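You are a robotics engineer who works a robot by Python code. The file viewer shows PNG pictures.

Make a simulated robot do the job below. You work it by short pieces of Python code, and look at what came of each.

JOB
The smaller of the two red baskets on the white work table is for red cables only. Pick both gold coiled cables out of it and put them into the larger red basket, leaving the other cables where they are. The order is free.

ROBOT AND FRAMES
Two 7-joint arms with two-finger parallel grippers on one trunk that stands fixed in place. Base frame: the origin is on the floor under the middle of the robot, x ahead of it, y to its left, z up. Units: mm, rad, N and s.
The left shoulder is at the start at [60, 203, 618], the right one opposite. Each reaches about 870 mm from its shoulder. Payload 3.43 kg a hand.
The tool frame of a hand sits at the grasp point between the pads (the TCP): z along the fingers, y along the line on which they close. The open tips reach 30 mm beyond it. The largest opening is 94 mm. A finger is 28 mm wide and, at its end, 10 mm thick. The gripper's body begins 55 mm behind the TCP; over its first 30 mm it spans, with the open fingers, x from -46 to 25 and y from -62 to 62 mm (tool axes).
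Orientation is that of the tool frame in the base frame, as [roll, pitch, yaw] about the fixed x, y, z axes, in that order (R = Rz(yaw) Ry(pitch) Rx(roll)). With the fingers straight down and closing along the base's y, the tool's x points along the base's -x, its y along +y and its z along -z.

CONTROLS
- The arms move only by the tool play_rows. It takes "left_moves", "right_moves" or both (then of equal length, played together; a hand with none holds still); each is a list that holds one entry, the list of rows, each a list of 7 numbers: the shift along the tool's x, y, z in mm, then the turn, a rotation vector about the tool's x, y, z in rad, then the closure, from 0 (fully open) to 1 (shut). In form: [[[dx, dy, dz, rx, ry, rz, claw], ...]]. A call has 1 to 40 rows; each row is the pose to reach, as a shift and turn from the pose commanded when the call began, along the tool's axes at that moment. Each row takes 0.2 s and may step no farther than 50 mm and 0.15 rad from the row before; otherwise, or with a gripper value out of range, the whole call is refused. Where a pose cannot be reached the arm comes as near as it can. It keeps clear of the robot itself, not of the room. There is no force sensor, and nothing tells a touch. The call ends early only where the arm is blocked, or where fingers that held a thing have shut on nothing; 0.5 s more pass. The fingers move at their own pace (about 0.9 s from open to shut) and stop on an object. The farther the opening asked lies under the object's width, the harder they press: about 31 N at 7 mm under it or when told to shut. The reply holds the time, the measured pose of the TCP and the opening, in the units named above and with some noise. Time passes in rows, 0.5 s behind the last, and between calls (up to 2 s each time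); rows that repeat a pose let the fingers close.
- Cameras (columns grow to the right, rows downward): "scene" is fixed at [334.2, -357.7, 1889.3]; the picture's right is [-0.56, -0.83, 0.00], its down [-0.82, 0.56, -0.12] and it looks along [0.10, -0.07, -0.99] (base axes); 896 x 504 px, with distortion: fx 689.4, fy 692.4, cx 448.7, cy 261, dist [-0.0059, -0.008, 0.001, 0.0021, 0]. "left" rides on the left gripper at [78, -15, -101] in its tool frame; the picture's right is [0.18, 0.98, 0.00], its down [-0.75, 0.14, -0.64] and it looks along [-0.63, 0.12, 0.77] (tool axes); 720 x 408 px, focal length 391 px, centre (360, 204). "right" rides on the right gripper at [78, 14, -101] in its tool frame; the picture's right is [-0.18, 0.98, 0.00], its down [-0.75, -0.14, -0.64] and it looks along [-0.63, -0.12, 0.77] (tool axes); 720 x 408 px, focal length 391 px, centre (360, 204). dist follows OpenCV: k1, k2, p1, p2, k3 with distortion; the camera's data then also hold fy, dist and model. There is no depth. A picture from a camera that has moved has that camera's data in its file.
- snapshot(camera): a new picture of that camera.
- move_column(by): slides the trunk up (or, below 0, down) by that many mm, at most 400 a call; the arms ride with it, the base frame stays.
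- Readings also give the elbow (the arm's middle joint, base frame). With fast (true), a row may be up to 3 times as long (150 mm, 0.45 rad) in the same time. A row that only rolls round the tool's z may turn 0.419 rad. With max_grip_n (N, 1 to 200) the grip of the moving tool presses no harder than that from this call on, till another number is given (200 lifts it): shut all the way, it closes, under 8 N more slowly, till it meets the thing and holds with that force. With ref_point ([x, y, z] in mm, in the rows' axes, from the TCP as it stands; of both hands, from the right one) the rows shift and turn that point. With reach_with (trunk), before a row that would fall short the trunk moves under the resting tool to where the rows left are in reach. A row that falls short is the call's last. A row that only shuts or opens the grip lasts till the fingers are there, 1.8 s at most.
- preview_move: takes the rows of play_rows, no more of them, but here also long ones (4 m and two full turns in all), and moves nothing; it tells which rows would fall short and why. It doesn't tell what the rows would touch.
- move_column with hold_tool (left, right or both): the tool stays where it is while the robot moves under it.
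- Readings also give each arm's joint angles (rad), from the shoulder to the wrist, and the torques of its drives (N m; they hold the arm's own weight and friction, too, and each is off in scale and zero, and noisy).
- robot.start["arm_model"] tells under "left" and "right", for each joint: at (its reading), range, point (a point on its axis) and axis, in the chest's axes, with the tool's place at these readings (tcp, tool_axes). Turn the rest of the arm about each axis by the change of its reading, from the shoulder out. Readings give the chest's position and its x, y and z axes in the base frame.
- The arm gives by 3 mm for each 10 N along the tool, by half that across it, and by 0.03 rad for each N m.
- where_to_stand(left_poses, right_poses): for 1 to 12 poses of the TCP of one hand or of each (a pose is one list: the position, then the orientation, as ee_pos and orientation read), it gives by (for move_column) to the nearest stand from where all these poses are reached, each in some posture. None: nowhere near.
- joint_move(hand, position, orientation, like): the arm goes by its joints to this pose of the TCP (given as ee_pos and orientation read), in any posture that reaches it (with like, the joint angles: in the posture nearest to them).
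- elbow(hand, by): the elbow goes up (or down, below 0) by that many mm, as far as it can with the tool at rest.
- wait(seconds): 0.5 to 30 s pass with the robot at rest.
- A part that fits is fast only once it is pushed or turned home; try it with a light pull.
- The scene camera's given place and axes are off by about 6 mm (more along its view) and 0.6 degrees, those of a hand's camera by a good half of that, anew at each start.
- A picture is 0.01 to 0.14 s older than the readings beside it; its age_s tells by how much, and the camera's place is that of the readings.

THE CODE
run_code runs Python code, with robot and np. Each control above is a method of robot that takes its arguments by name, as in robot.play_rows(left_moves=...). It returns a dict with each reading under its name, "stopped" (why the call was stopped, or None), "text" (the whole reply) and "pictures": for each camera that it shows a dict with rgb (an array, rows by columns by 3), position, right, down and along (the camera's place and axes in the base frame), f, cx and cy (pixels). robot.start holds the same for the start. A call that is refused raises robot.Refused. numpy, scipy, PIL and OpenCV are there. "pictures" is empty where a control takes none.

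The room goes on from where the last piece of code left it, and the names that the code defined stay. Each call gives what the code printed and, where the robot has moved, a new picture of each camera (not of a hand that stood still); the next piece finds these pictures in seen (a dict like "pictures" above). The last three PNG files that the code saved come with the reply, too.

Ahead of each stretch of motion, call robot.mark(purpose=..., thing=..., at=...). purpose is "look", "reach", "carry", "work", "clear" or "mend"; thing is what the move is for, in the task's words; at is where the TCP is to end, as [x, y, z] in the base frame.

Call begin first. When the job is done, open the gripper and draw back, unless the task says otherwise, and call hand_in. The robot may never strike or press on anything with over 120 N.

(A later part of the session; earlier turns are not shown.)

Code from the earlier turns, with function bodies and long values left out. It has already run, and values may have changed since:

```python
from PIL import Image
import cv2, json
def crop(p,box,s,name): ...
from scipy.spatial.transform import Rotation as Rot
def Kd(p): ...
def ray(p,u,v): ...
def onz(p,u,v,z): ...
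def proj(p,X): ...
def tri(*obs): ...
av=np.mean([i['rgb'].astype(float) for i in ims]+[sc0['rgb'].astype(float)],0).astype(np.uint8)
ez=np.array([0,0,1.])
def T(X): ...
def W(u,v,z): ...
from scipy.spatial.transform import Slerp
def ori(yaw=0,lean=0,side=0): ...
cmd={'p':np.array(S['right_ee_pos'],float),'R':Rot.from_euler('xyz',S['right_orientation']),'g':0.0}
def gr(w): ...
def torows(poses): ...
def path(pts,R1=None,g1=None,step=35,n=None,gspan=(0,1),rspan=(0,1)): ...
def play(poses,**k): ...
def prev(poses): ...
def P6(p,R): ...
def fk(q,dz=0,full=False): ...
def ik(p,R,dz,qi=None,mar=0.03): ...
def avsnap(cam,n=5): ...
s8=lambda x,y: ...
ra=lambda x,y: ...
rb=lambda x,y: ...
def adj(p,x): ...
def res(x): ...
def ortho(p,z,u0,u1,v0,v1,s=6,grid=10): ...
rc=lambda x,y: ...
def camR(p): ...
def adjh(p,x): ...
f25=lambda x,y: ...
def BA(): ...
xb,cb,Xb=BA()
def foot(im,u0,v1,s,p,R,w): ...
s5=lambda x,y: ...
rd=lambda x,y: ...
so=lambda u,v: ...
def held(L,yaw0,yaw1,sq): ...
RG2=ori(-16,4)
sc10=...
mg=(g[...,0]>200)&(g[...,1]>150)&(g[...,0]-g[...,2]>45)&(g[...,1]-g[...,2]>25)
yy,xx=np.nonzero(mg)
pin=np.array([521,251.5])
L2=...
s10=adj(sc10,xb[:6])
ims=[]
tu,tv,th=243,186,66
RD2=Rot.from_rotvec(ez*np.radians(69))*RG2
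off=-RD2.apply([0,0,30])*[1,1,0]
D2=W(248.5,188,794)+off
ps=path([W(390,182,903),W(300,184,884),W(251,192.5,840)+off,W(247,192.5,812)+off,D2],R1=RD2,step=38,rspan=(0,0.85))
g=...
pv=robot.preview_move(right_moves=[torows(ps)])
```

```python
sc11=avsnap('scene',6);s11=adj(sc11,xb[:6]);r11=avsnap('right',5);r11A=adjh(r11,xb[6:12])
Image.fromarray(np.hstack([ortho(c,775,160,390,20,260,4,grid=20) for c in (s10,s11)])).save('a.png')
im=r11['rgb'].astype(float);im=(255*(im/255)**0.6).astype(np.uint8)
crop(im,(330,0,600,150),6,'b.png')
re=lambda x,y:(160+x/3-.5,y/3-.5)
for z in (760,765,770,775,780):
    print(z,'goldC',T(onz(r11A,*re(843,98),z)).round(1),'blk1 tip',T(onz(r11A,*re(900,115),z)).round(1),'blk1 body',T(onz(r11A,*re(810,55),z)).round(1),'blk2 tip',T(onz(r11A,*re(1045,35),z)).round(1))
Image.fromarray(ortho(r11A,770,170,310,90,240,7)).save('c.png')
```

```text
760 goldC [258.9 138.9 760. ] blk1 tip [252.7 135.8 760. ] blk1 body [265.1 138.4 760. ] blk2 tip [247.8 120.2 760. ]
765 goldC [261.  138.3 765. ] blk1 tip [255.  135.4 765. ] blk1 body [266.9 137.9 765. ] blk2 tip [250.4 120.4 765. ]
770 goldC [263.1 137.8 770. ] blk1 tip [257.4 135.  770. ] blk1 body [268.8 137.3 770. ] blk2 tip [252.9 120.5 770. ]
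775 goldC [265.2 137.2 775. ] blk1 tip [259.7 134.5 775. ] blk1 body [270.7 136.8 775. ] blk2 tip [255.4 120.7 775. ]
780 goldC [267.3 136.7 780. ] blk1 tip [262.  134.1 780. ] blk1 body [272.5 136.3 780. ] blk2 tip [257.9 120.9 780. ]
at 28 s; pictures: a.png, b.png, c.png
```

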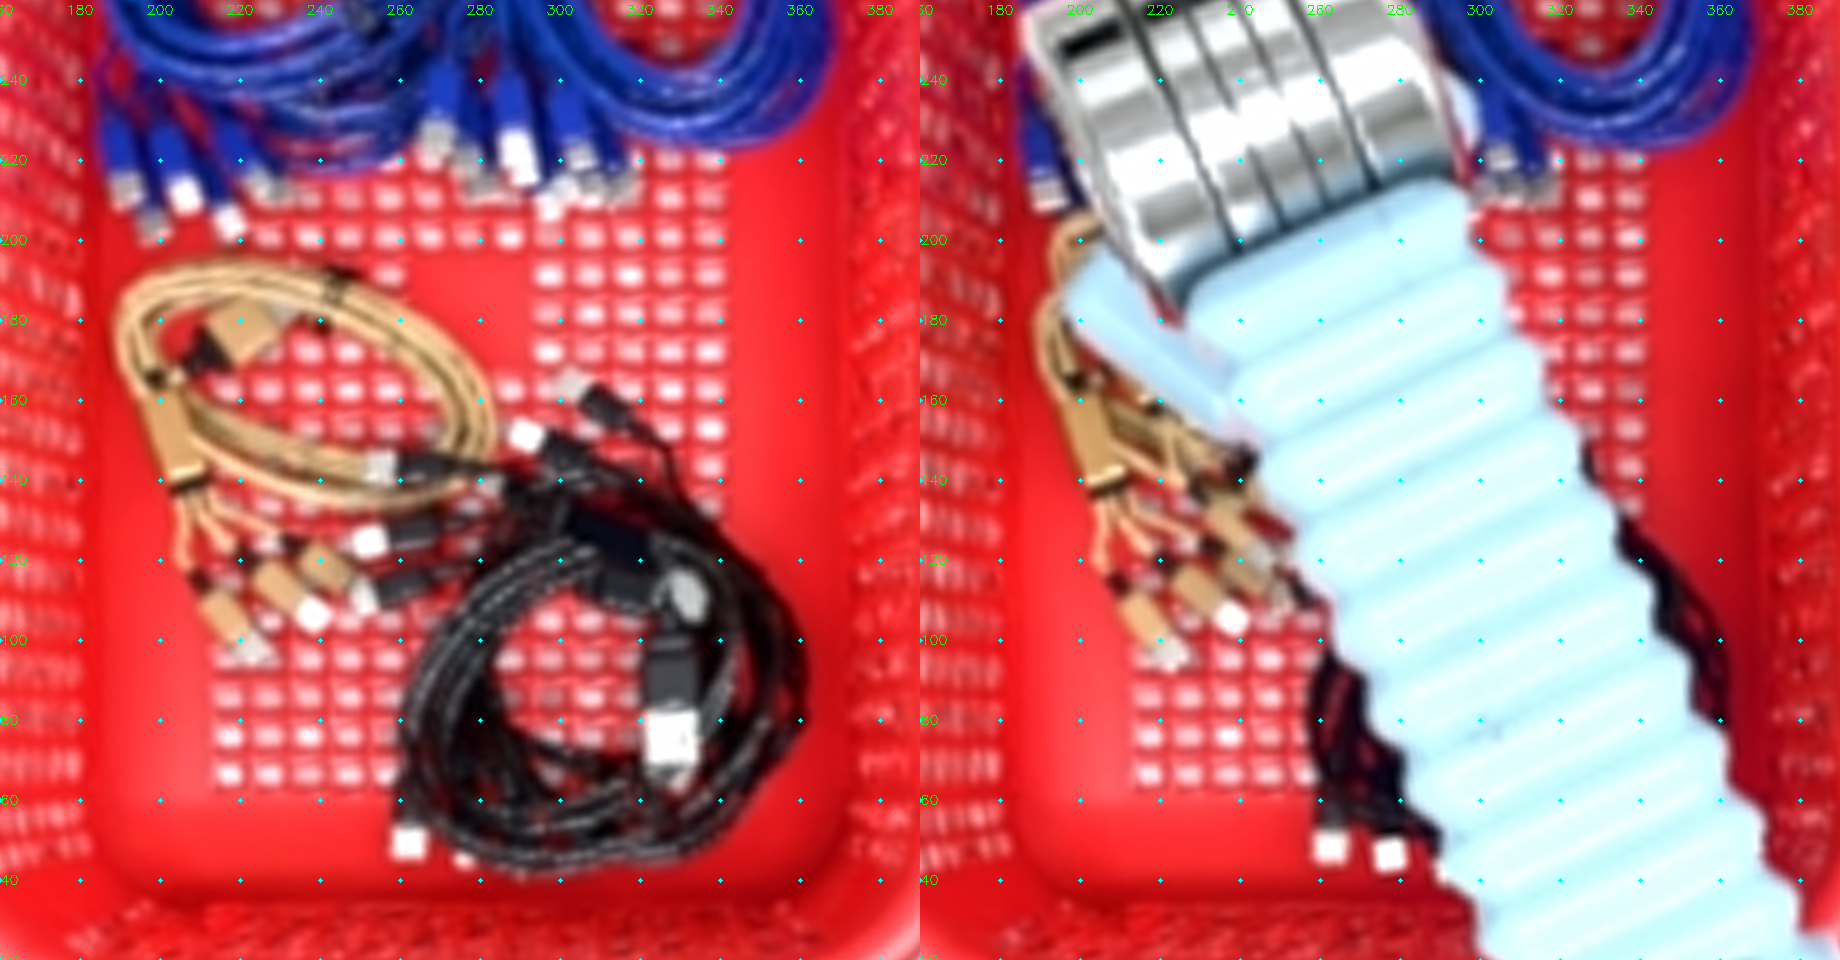

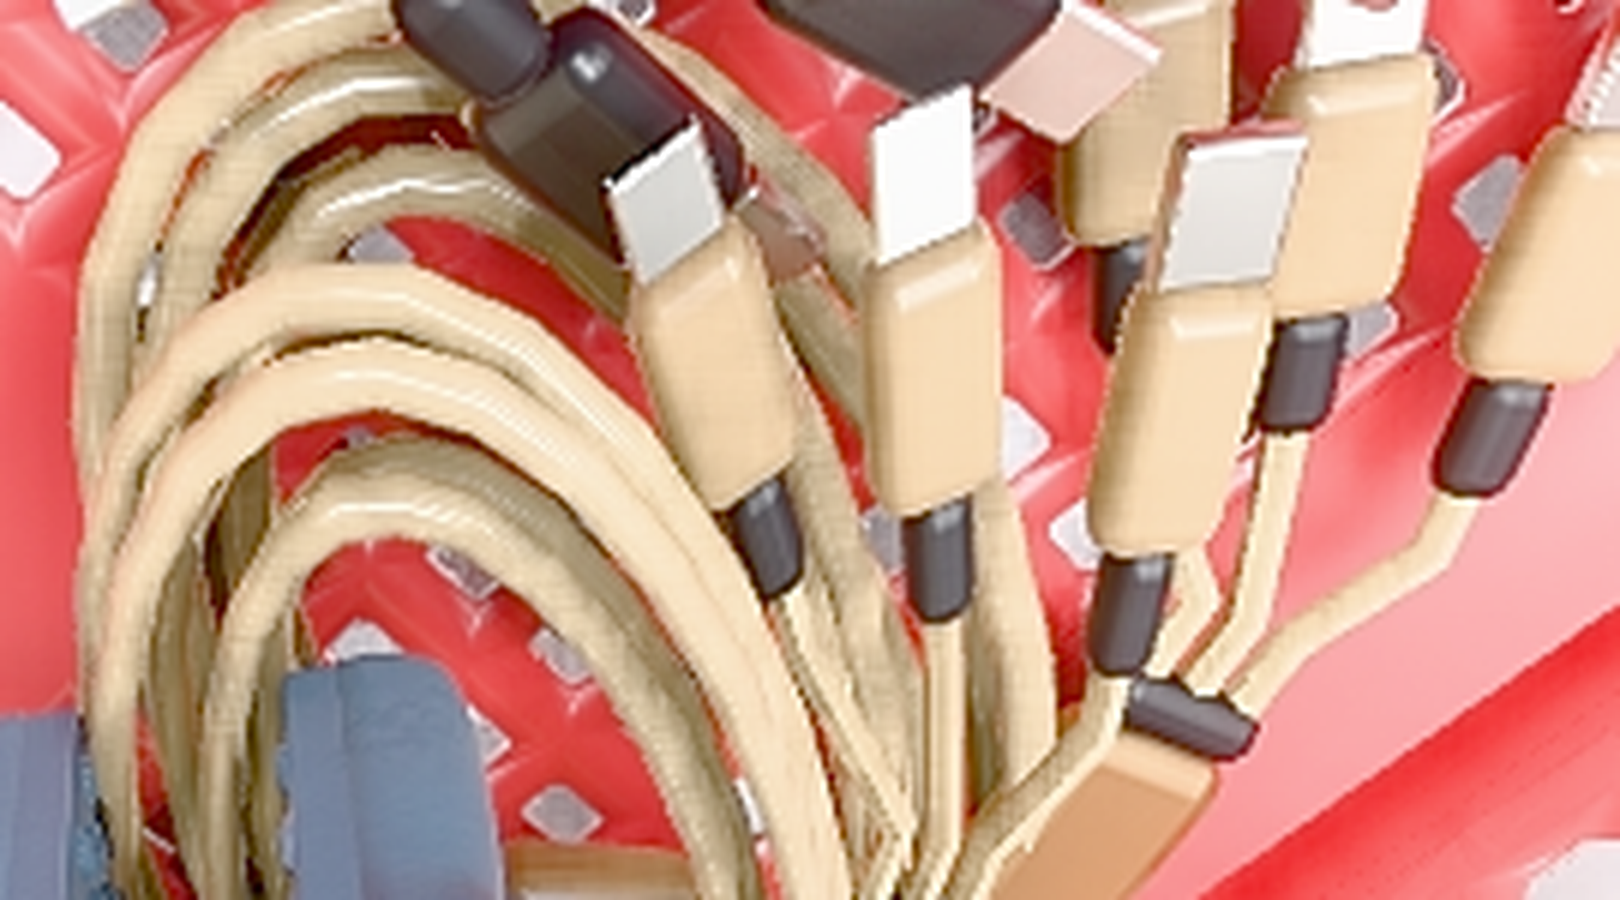

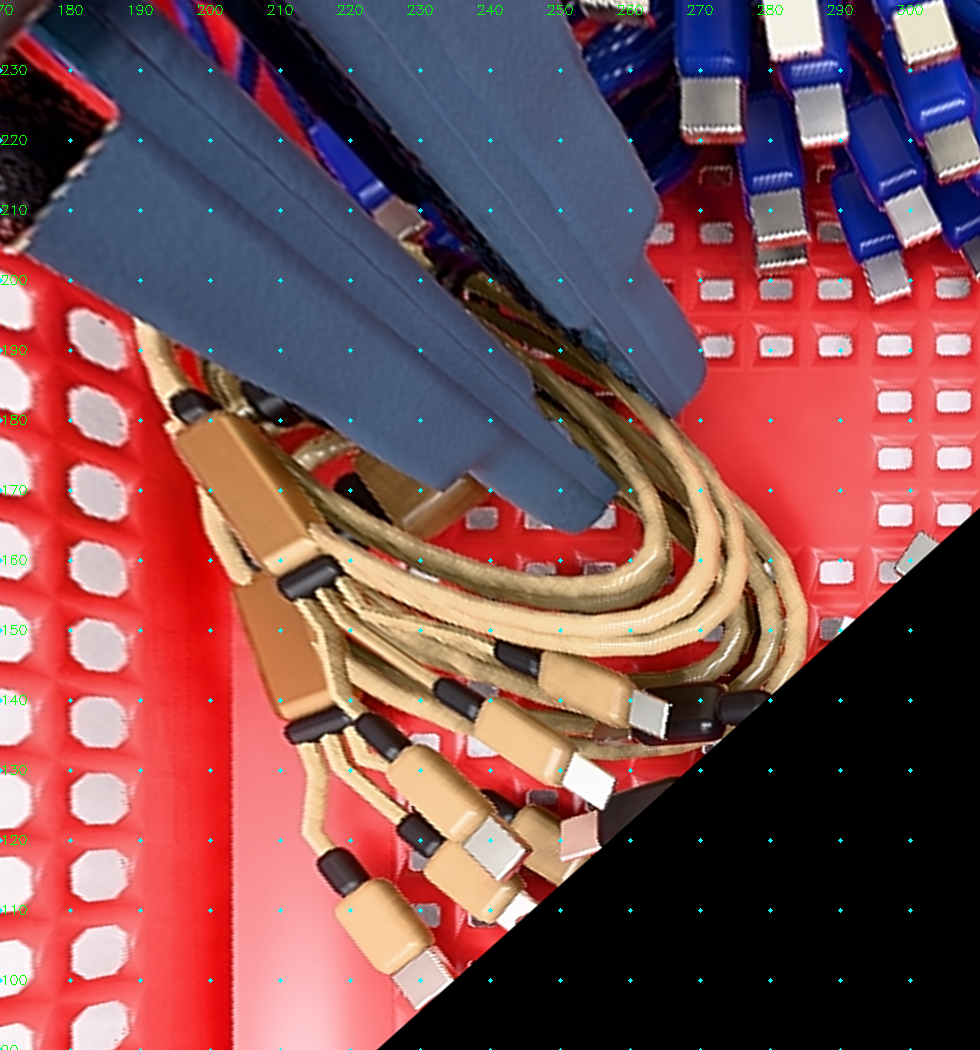

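```python
RD3=Rot.from_rotvec(ez*np.radians(45))*RG2
off3=-RD3.apply([0,0,30])*[1,1,0]
U3=W(241,187,834)+off3
robot.mark(purpose='mend',thing='far gold coiled cable, caught on a black plug',at=[float(x) for x in U3])
ps=path([D2+[0,0,30],U3],R1=RD3,n=10,rspan=(0.6,1))
p0=cmd['p'].copy()
ps=[(p0+[0,0,dz],RD2,1.0) for dz in (5,11,18,25,32)]
sl=Slerp([0,1],Rot.concatenate([RD2,RD3]))
for s,zz in ((0.12,831),(0.42,833),(0.75,834),(1,834)):
    p=p0*(1-s)+U3*s;p[2]=zz;ps.append((p,sl(s),1.0))
r=play(ps)
sc12=avsnap('scene',6);s12=adj(sc12,xb[:6]);r12=avsnap('right',5);r12A=adjh(r12,xb[6:12])
Image.fromarray(np.hstack([ortho(c,785,160,390,20,260,4,grid=20) for c in (s10,s12)])).save('a.png')
crop(r12,(160,0,640,330),3,'b.png')
Image.fromarray(np.hstack([ortho(r12A,z,170,310,90,240,6) for z in (786,808)])).save('c.png')
```

```text
stopped None t 29.7
T [243.589 184.329 836.9  ] cmd [242.48 185.52 834.  ] rot err [ 0.002  0.    -0.003] w 10.6
q [0.002, 0.553, -0.314, 0.731, -0.155, 1.712, -0.068] tau [-5.81, -15.26, 0.75, -6.71, 0.05, -0.02, 0.0] elbow [ 377.202 -101.815  941.5  ] chest [1.1, 0.5, 687.6]
at 30 s; pictures: scene, right, a.png, b.png, c.png
```

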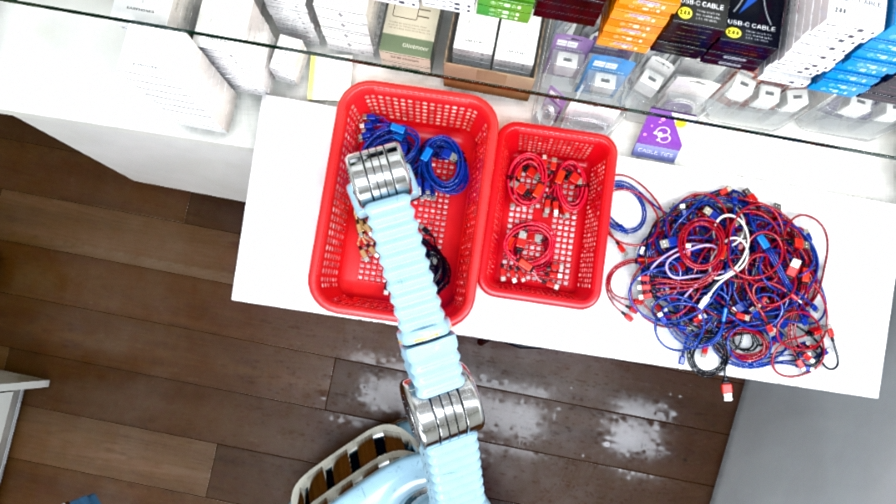

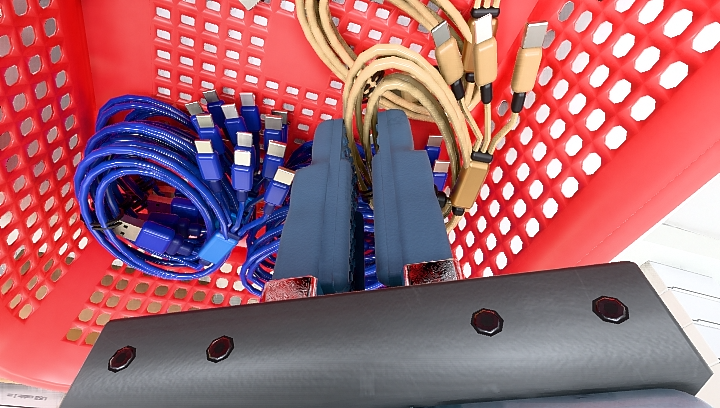

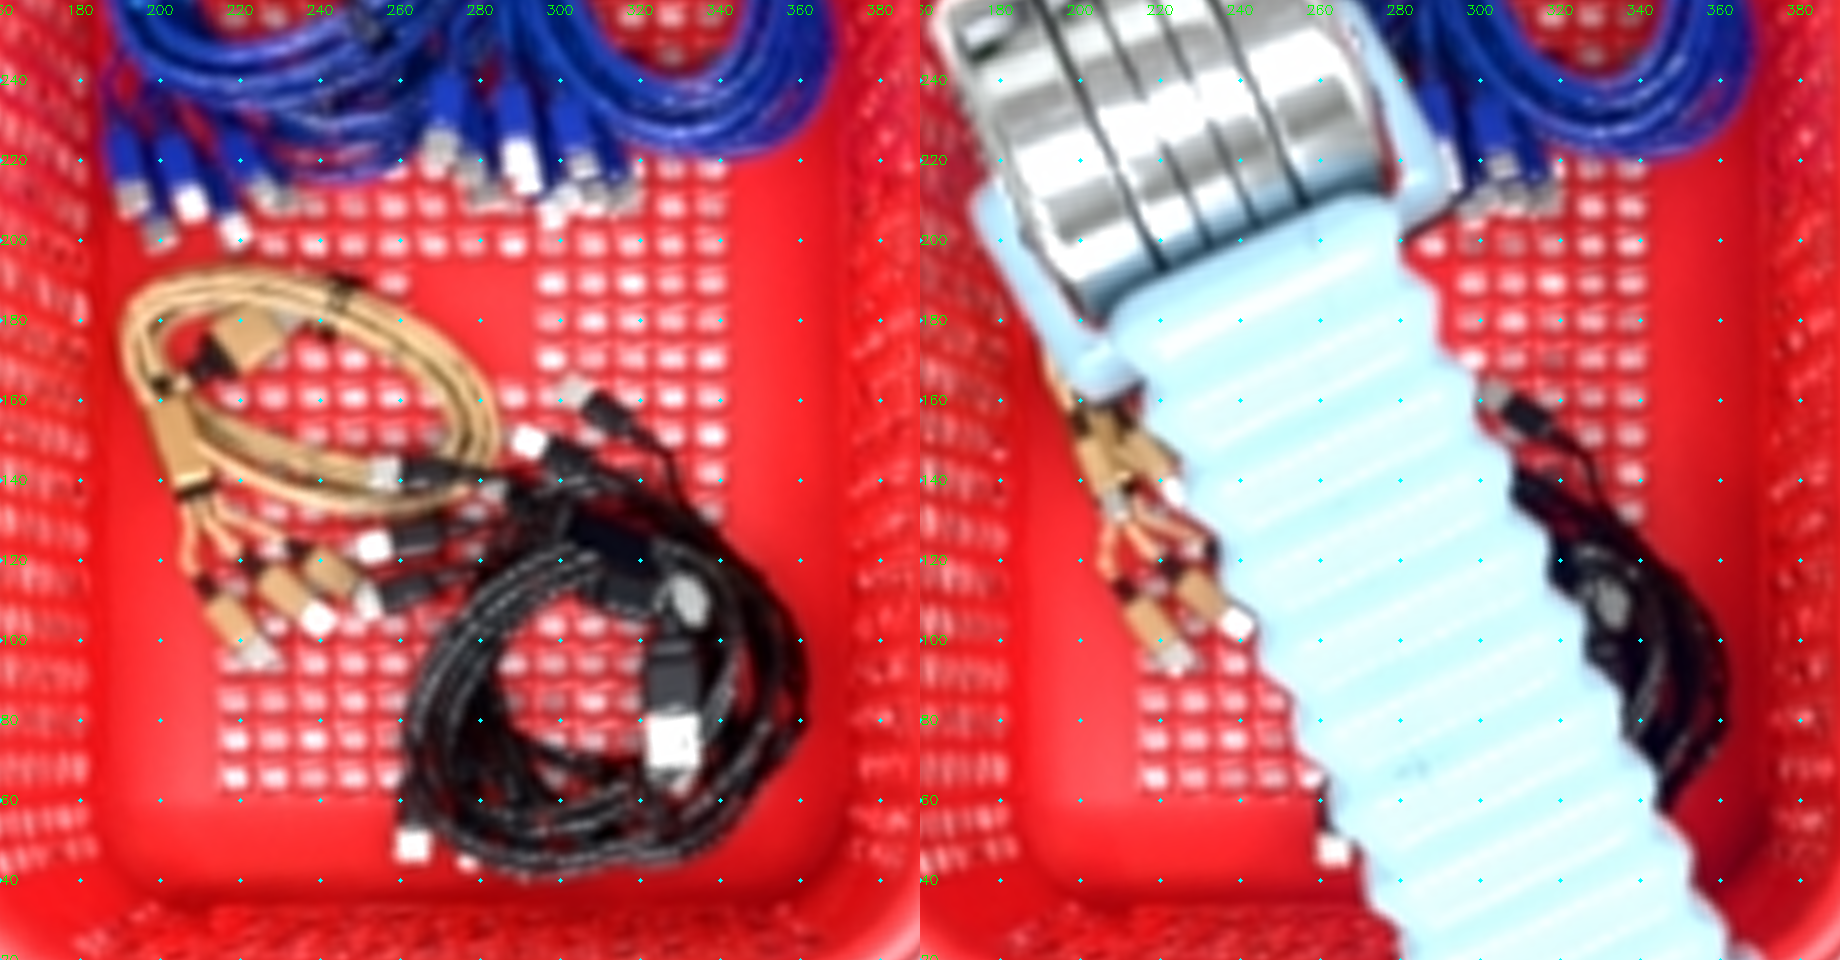

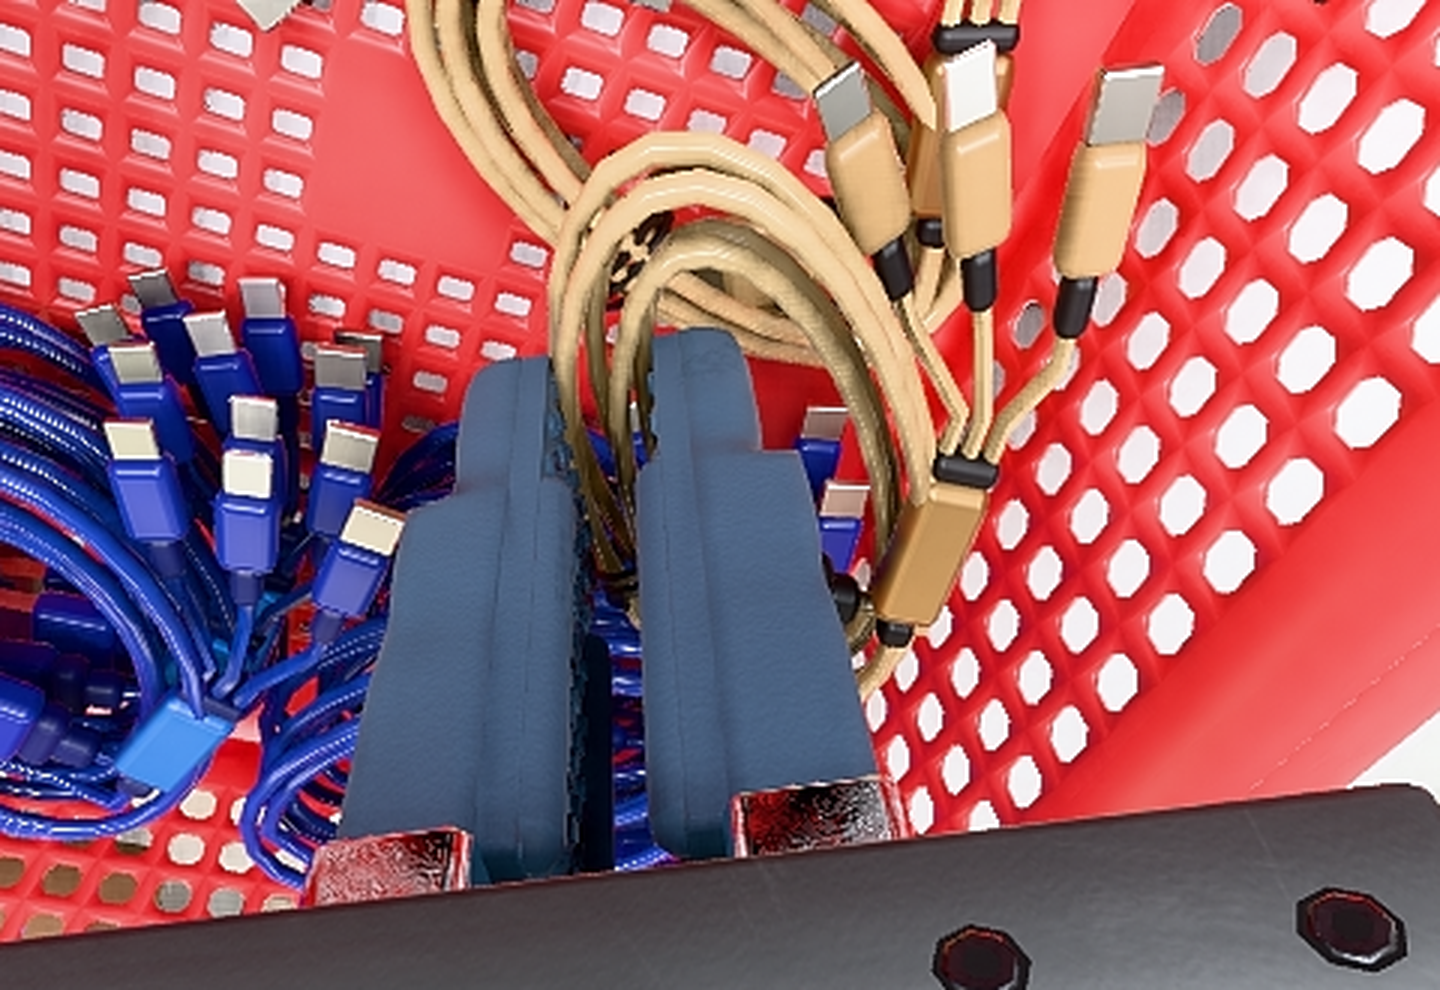

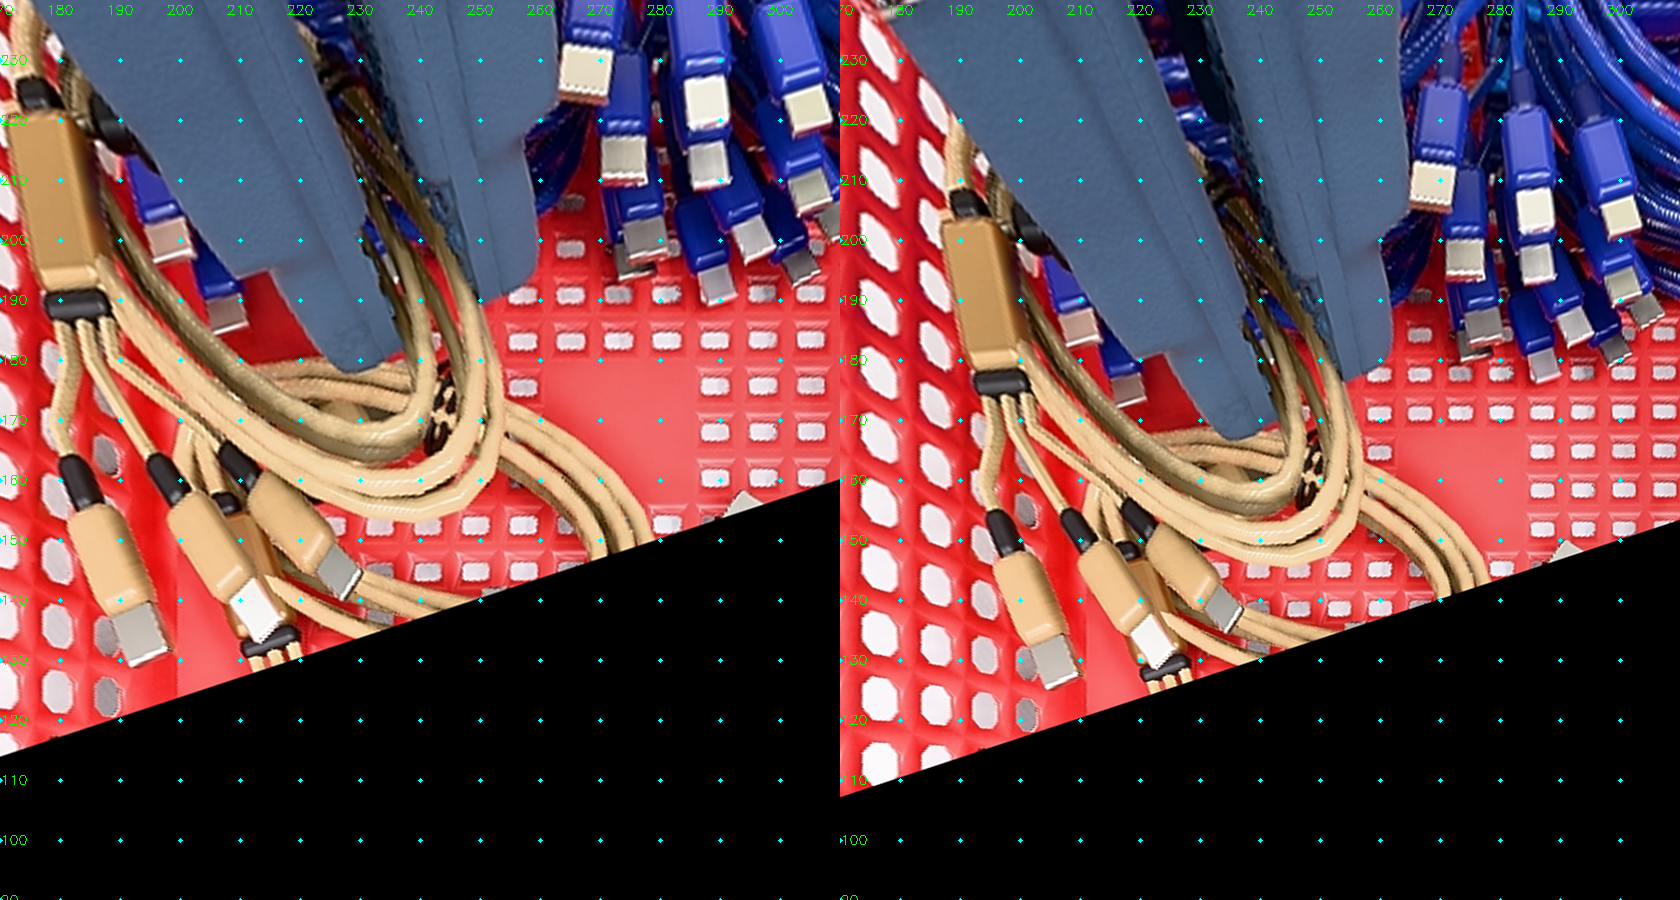

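```python
RD4=Rot.from_rotvec(ez*np.radians(48))*RG2
D4=W(241,187,802)-RD4.apply([0,0,30])*[1,1,0]
robot.mark(purpose='carry',thing='far gold coiled cable to the larger red basket',at=[float(x) for x in D4])
r=play(path([D4],R1=RD4,n=4))
sc13=avsnap('scene',6);s13=adj(sc13,xb[:6]);r13=avsnap('right',5);r13A=adjh(r13,xb[6:12])
Image.fromarray(np.hstack([ortho(c,785,160,390,20,260,4,grid=20) for c in (s10,s13)])).save('a.png')
crop(r13,(160,0,640,330),3,'b.png')
```

```text
stopped None t 30.8
T [242.584 183.941 802.4  ] cmd [242.555 185.6   802.   ] rot err [0.003 0.002 0.003] w 10.6
q [0.002, 0.511, -0.309, 0.906, -0.164, 1.585, -0.096] tau [-5.38, -15.31, 1.37, -6.72, 0.06, -0.14, 0.01] elbow [ 385.849 -114.801  948.   ] chest [1.4, 0.1, 687.5]
at 31 s; pictures: scene, right, a.png, b.png
```

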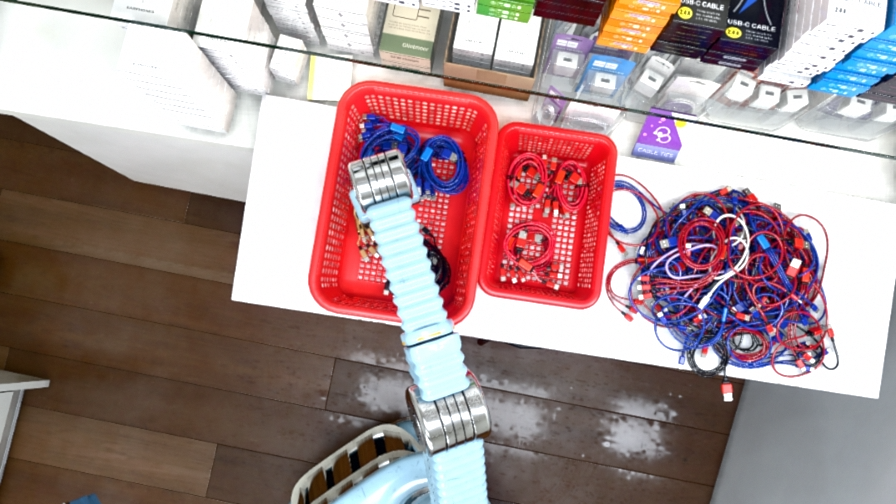

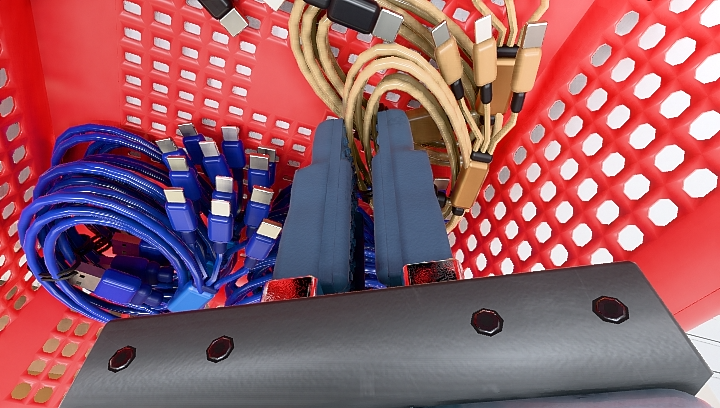

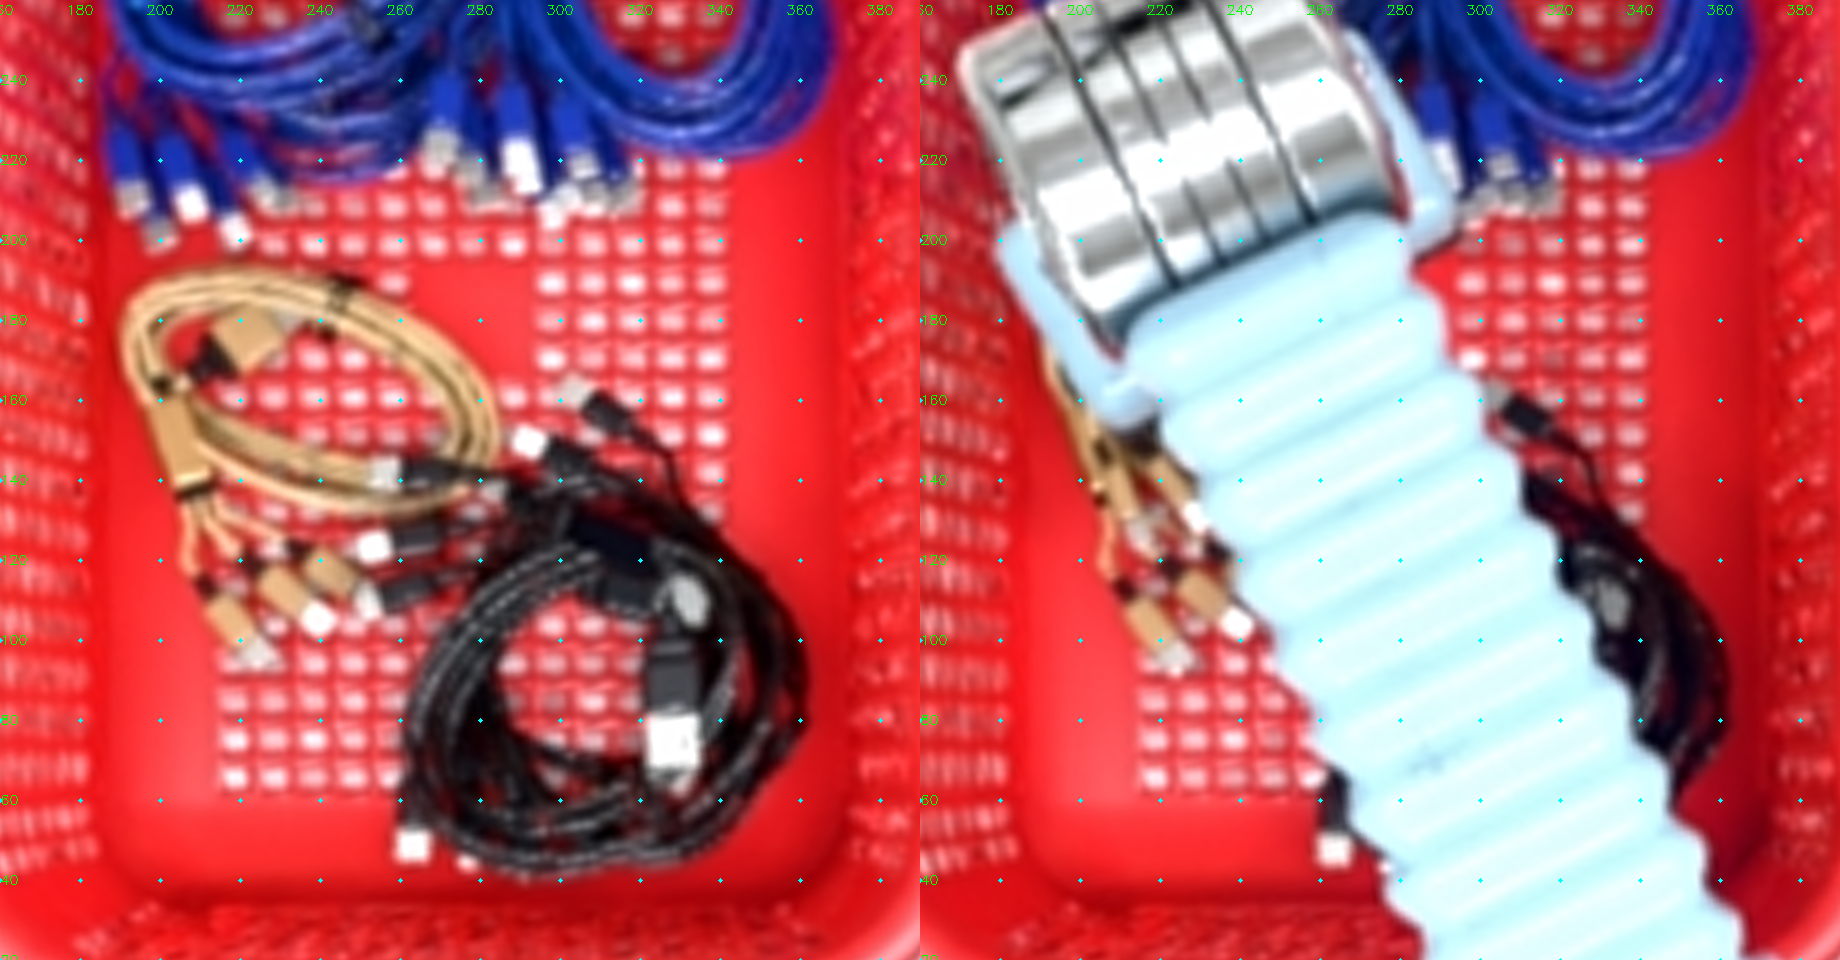

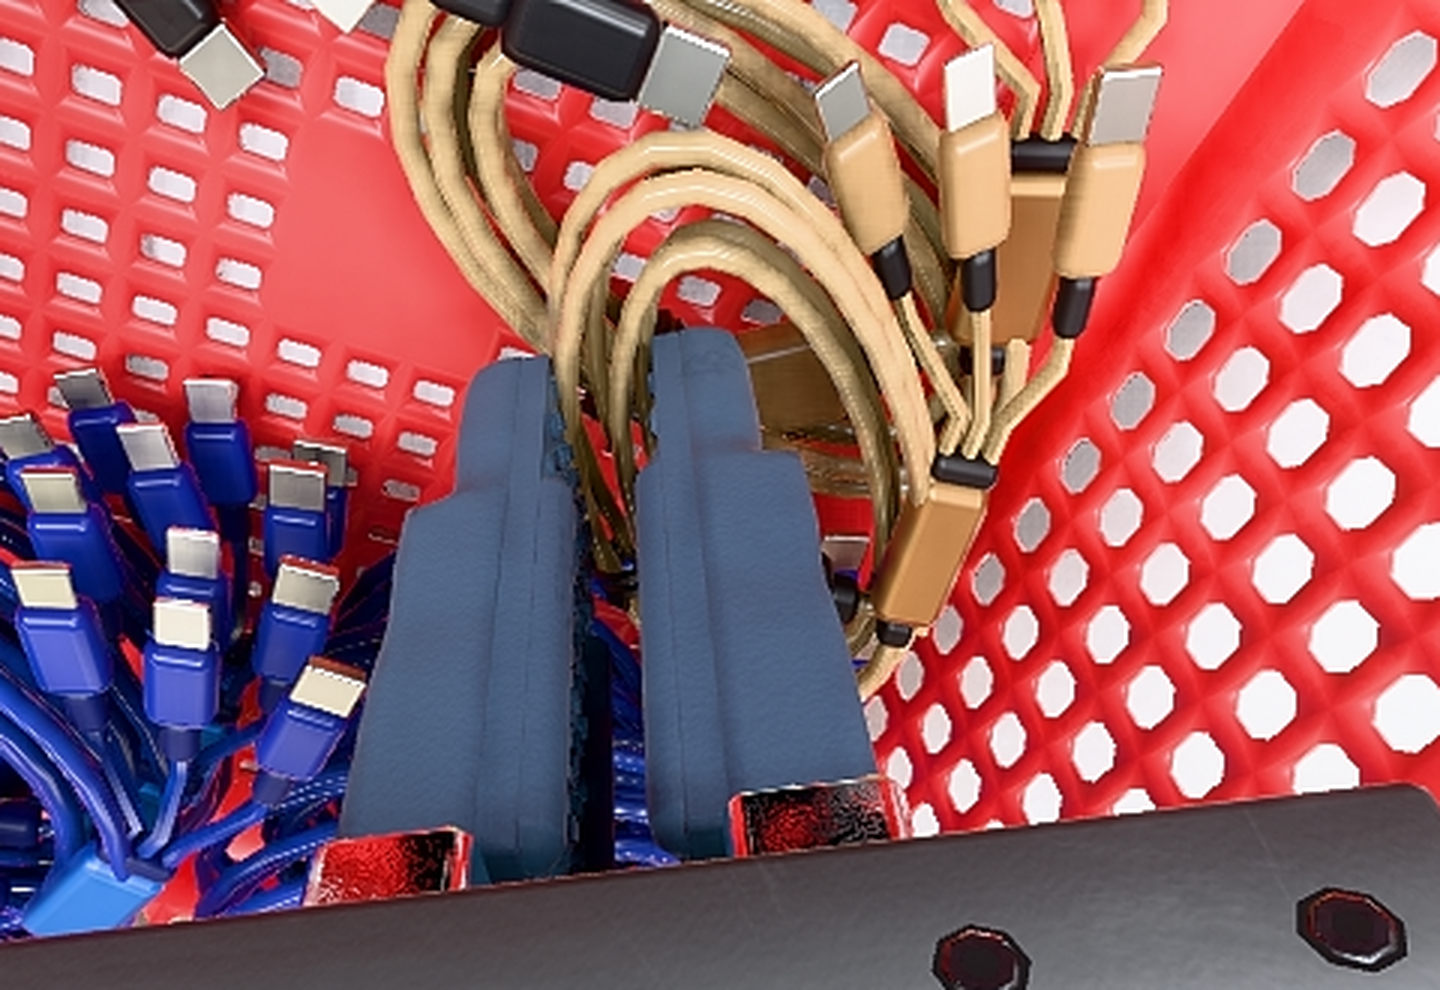

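```python
E=W(300,-70,900)
robot.mark(purpose='clear',thing='far gold coiled cable',at=[float(x) for x in E])
r=play([(cmd['p'],cmd['R'],gr(27))])
r14=avsnap('right',3)
crop(r14,(160,0,640,330),3,'a.png')
```

```text
stopped None t 31.4
T [242.516 184.015 802.7  ] cmd [242.555 185.6   802.   ] rot err [ 0.001  0.003 -0.006] w 26.8
q [0.003, 0.513, -0.307, 0.901, -0.164, 1.588, -0.105] tau [-5.45, -14.87, 1.17, -6.81, 0.05, -0.02, 0.06] elbow [ 386.665 -111.86   948.5  ] chest [1.4, 0.1, 687.5]
at 31 s; pictures: scene, right, a.png
```

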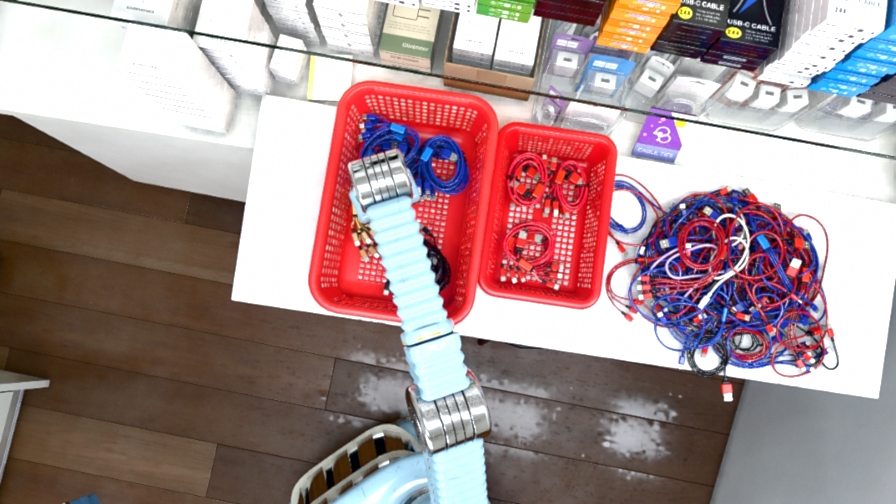

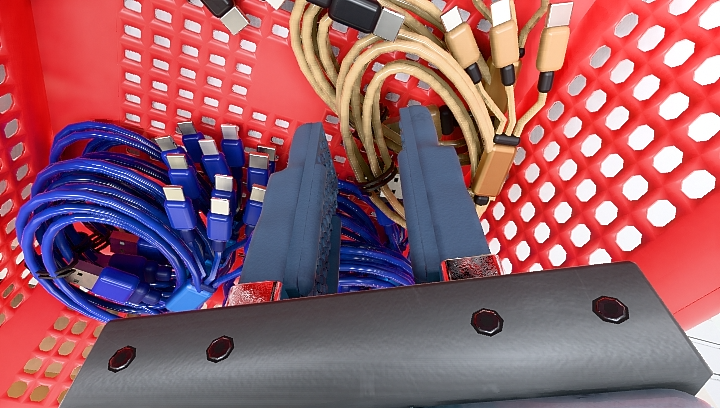

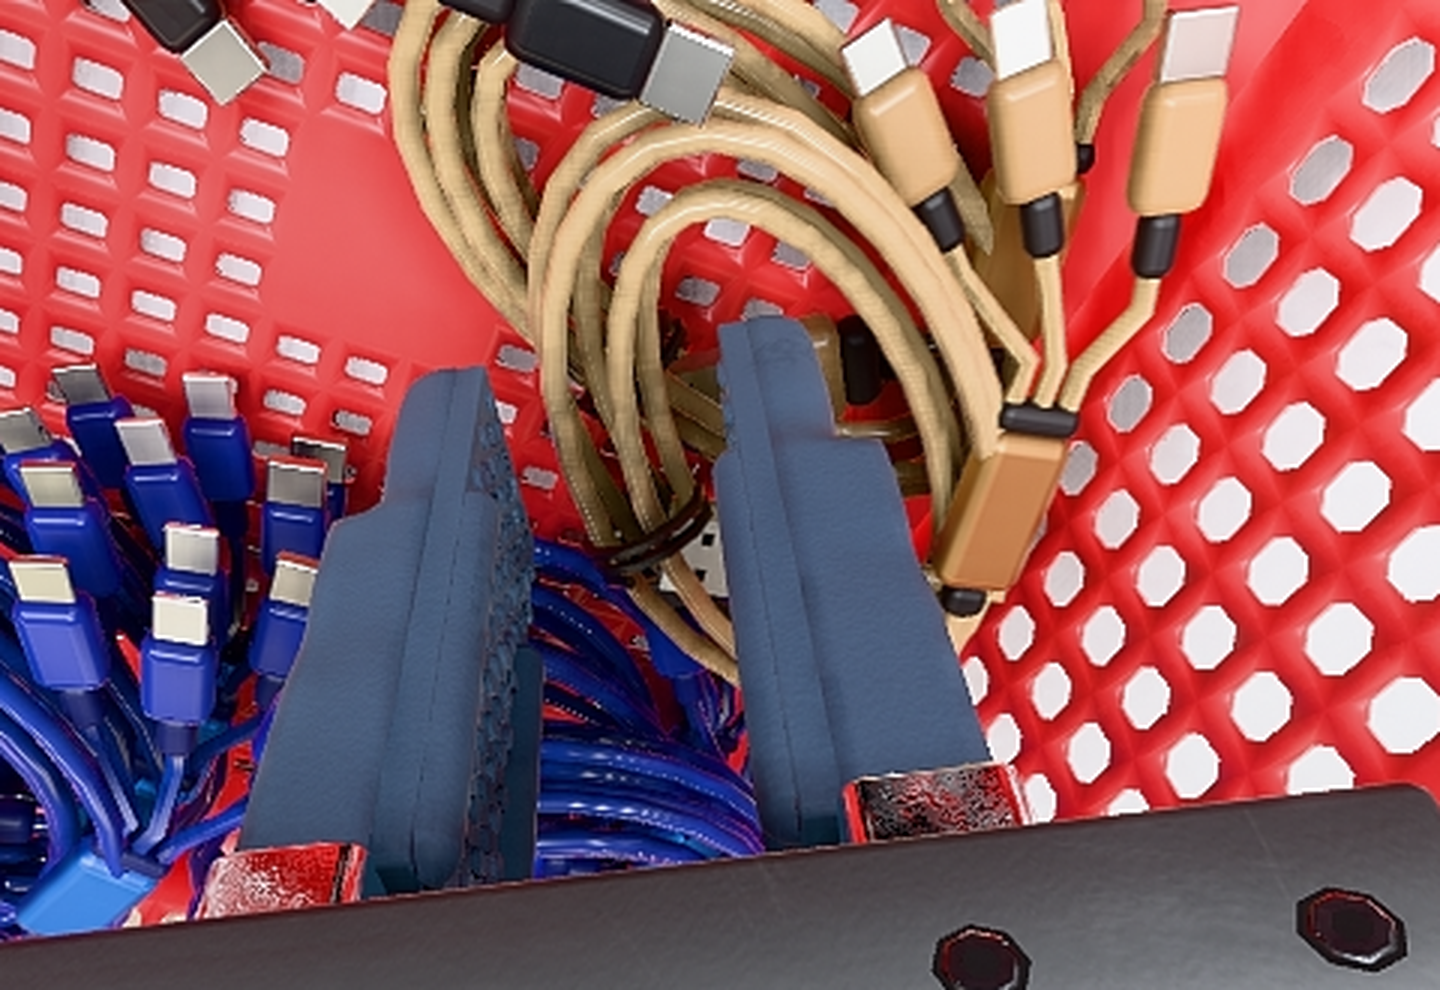

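```python
E=W(290,-50,905)
robot.mark(purpose='clear',thing='larger red basket',at=[float(x) for x in E])
ps=path([D4+[0,0,42],W(252,150,885),W(270,60,905),E],g1=0.0,step=42,gspan=(0.3,0.85))
pv=robot.preview_move(right_moves=[torows(ps)]);print(len(ps),pv['text'])
if 'short' not in pv['text']:
    r=play(ps)
    scE=avsnap('scene',6)
    def cr(a,box,s): 
        im=Image.fromarray(a).crop(box);return np.array(im.resize((im.width*s,im.height*s),Image.LANCZOS))
    Image.fromarray(np.hstack([cr(a,(300,75,505,335),4) for a in (av,scE['rgb'])])).save('a.png')
    Image.fromarray(np.hstack([cr(a,(470,115,630,315),5) for a in (av,scE['rgb'])])).save('b.png')
    d=np.abs(av.astype(int)-scE['rgb']).clip(0,85)*3
    crop(d.astype(np.uint8),(0,0,896,504),1.5,'c.png')
```

```text
11 every row is in reach
stopped None t 34.1
T [291.736 -49.898 908.   ] cmd [290. -50. 905.] rot err [ 0.002  0.001 -0.005] w 93.5
q [-0.407, -0.133, -0.147, 1.559, -0.375, 1.726, 0.379] tau [-1.85, -2.77, 2.75, -6.43, 0.1, 0.04, -0.02] elbow [ 540.941 -246.99  1007.6  ] chest [0.4, 1.2, 687.0]
at 34 s; pictures: scene, right, a.png, b.png, c.png
```

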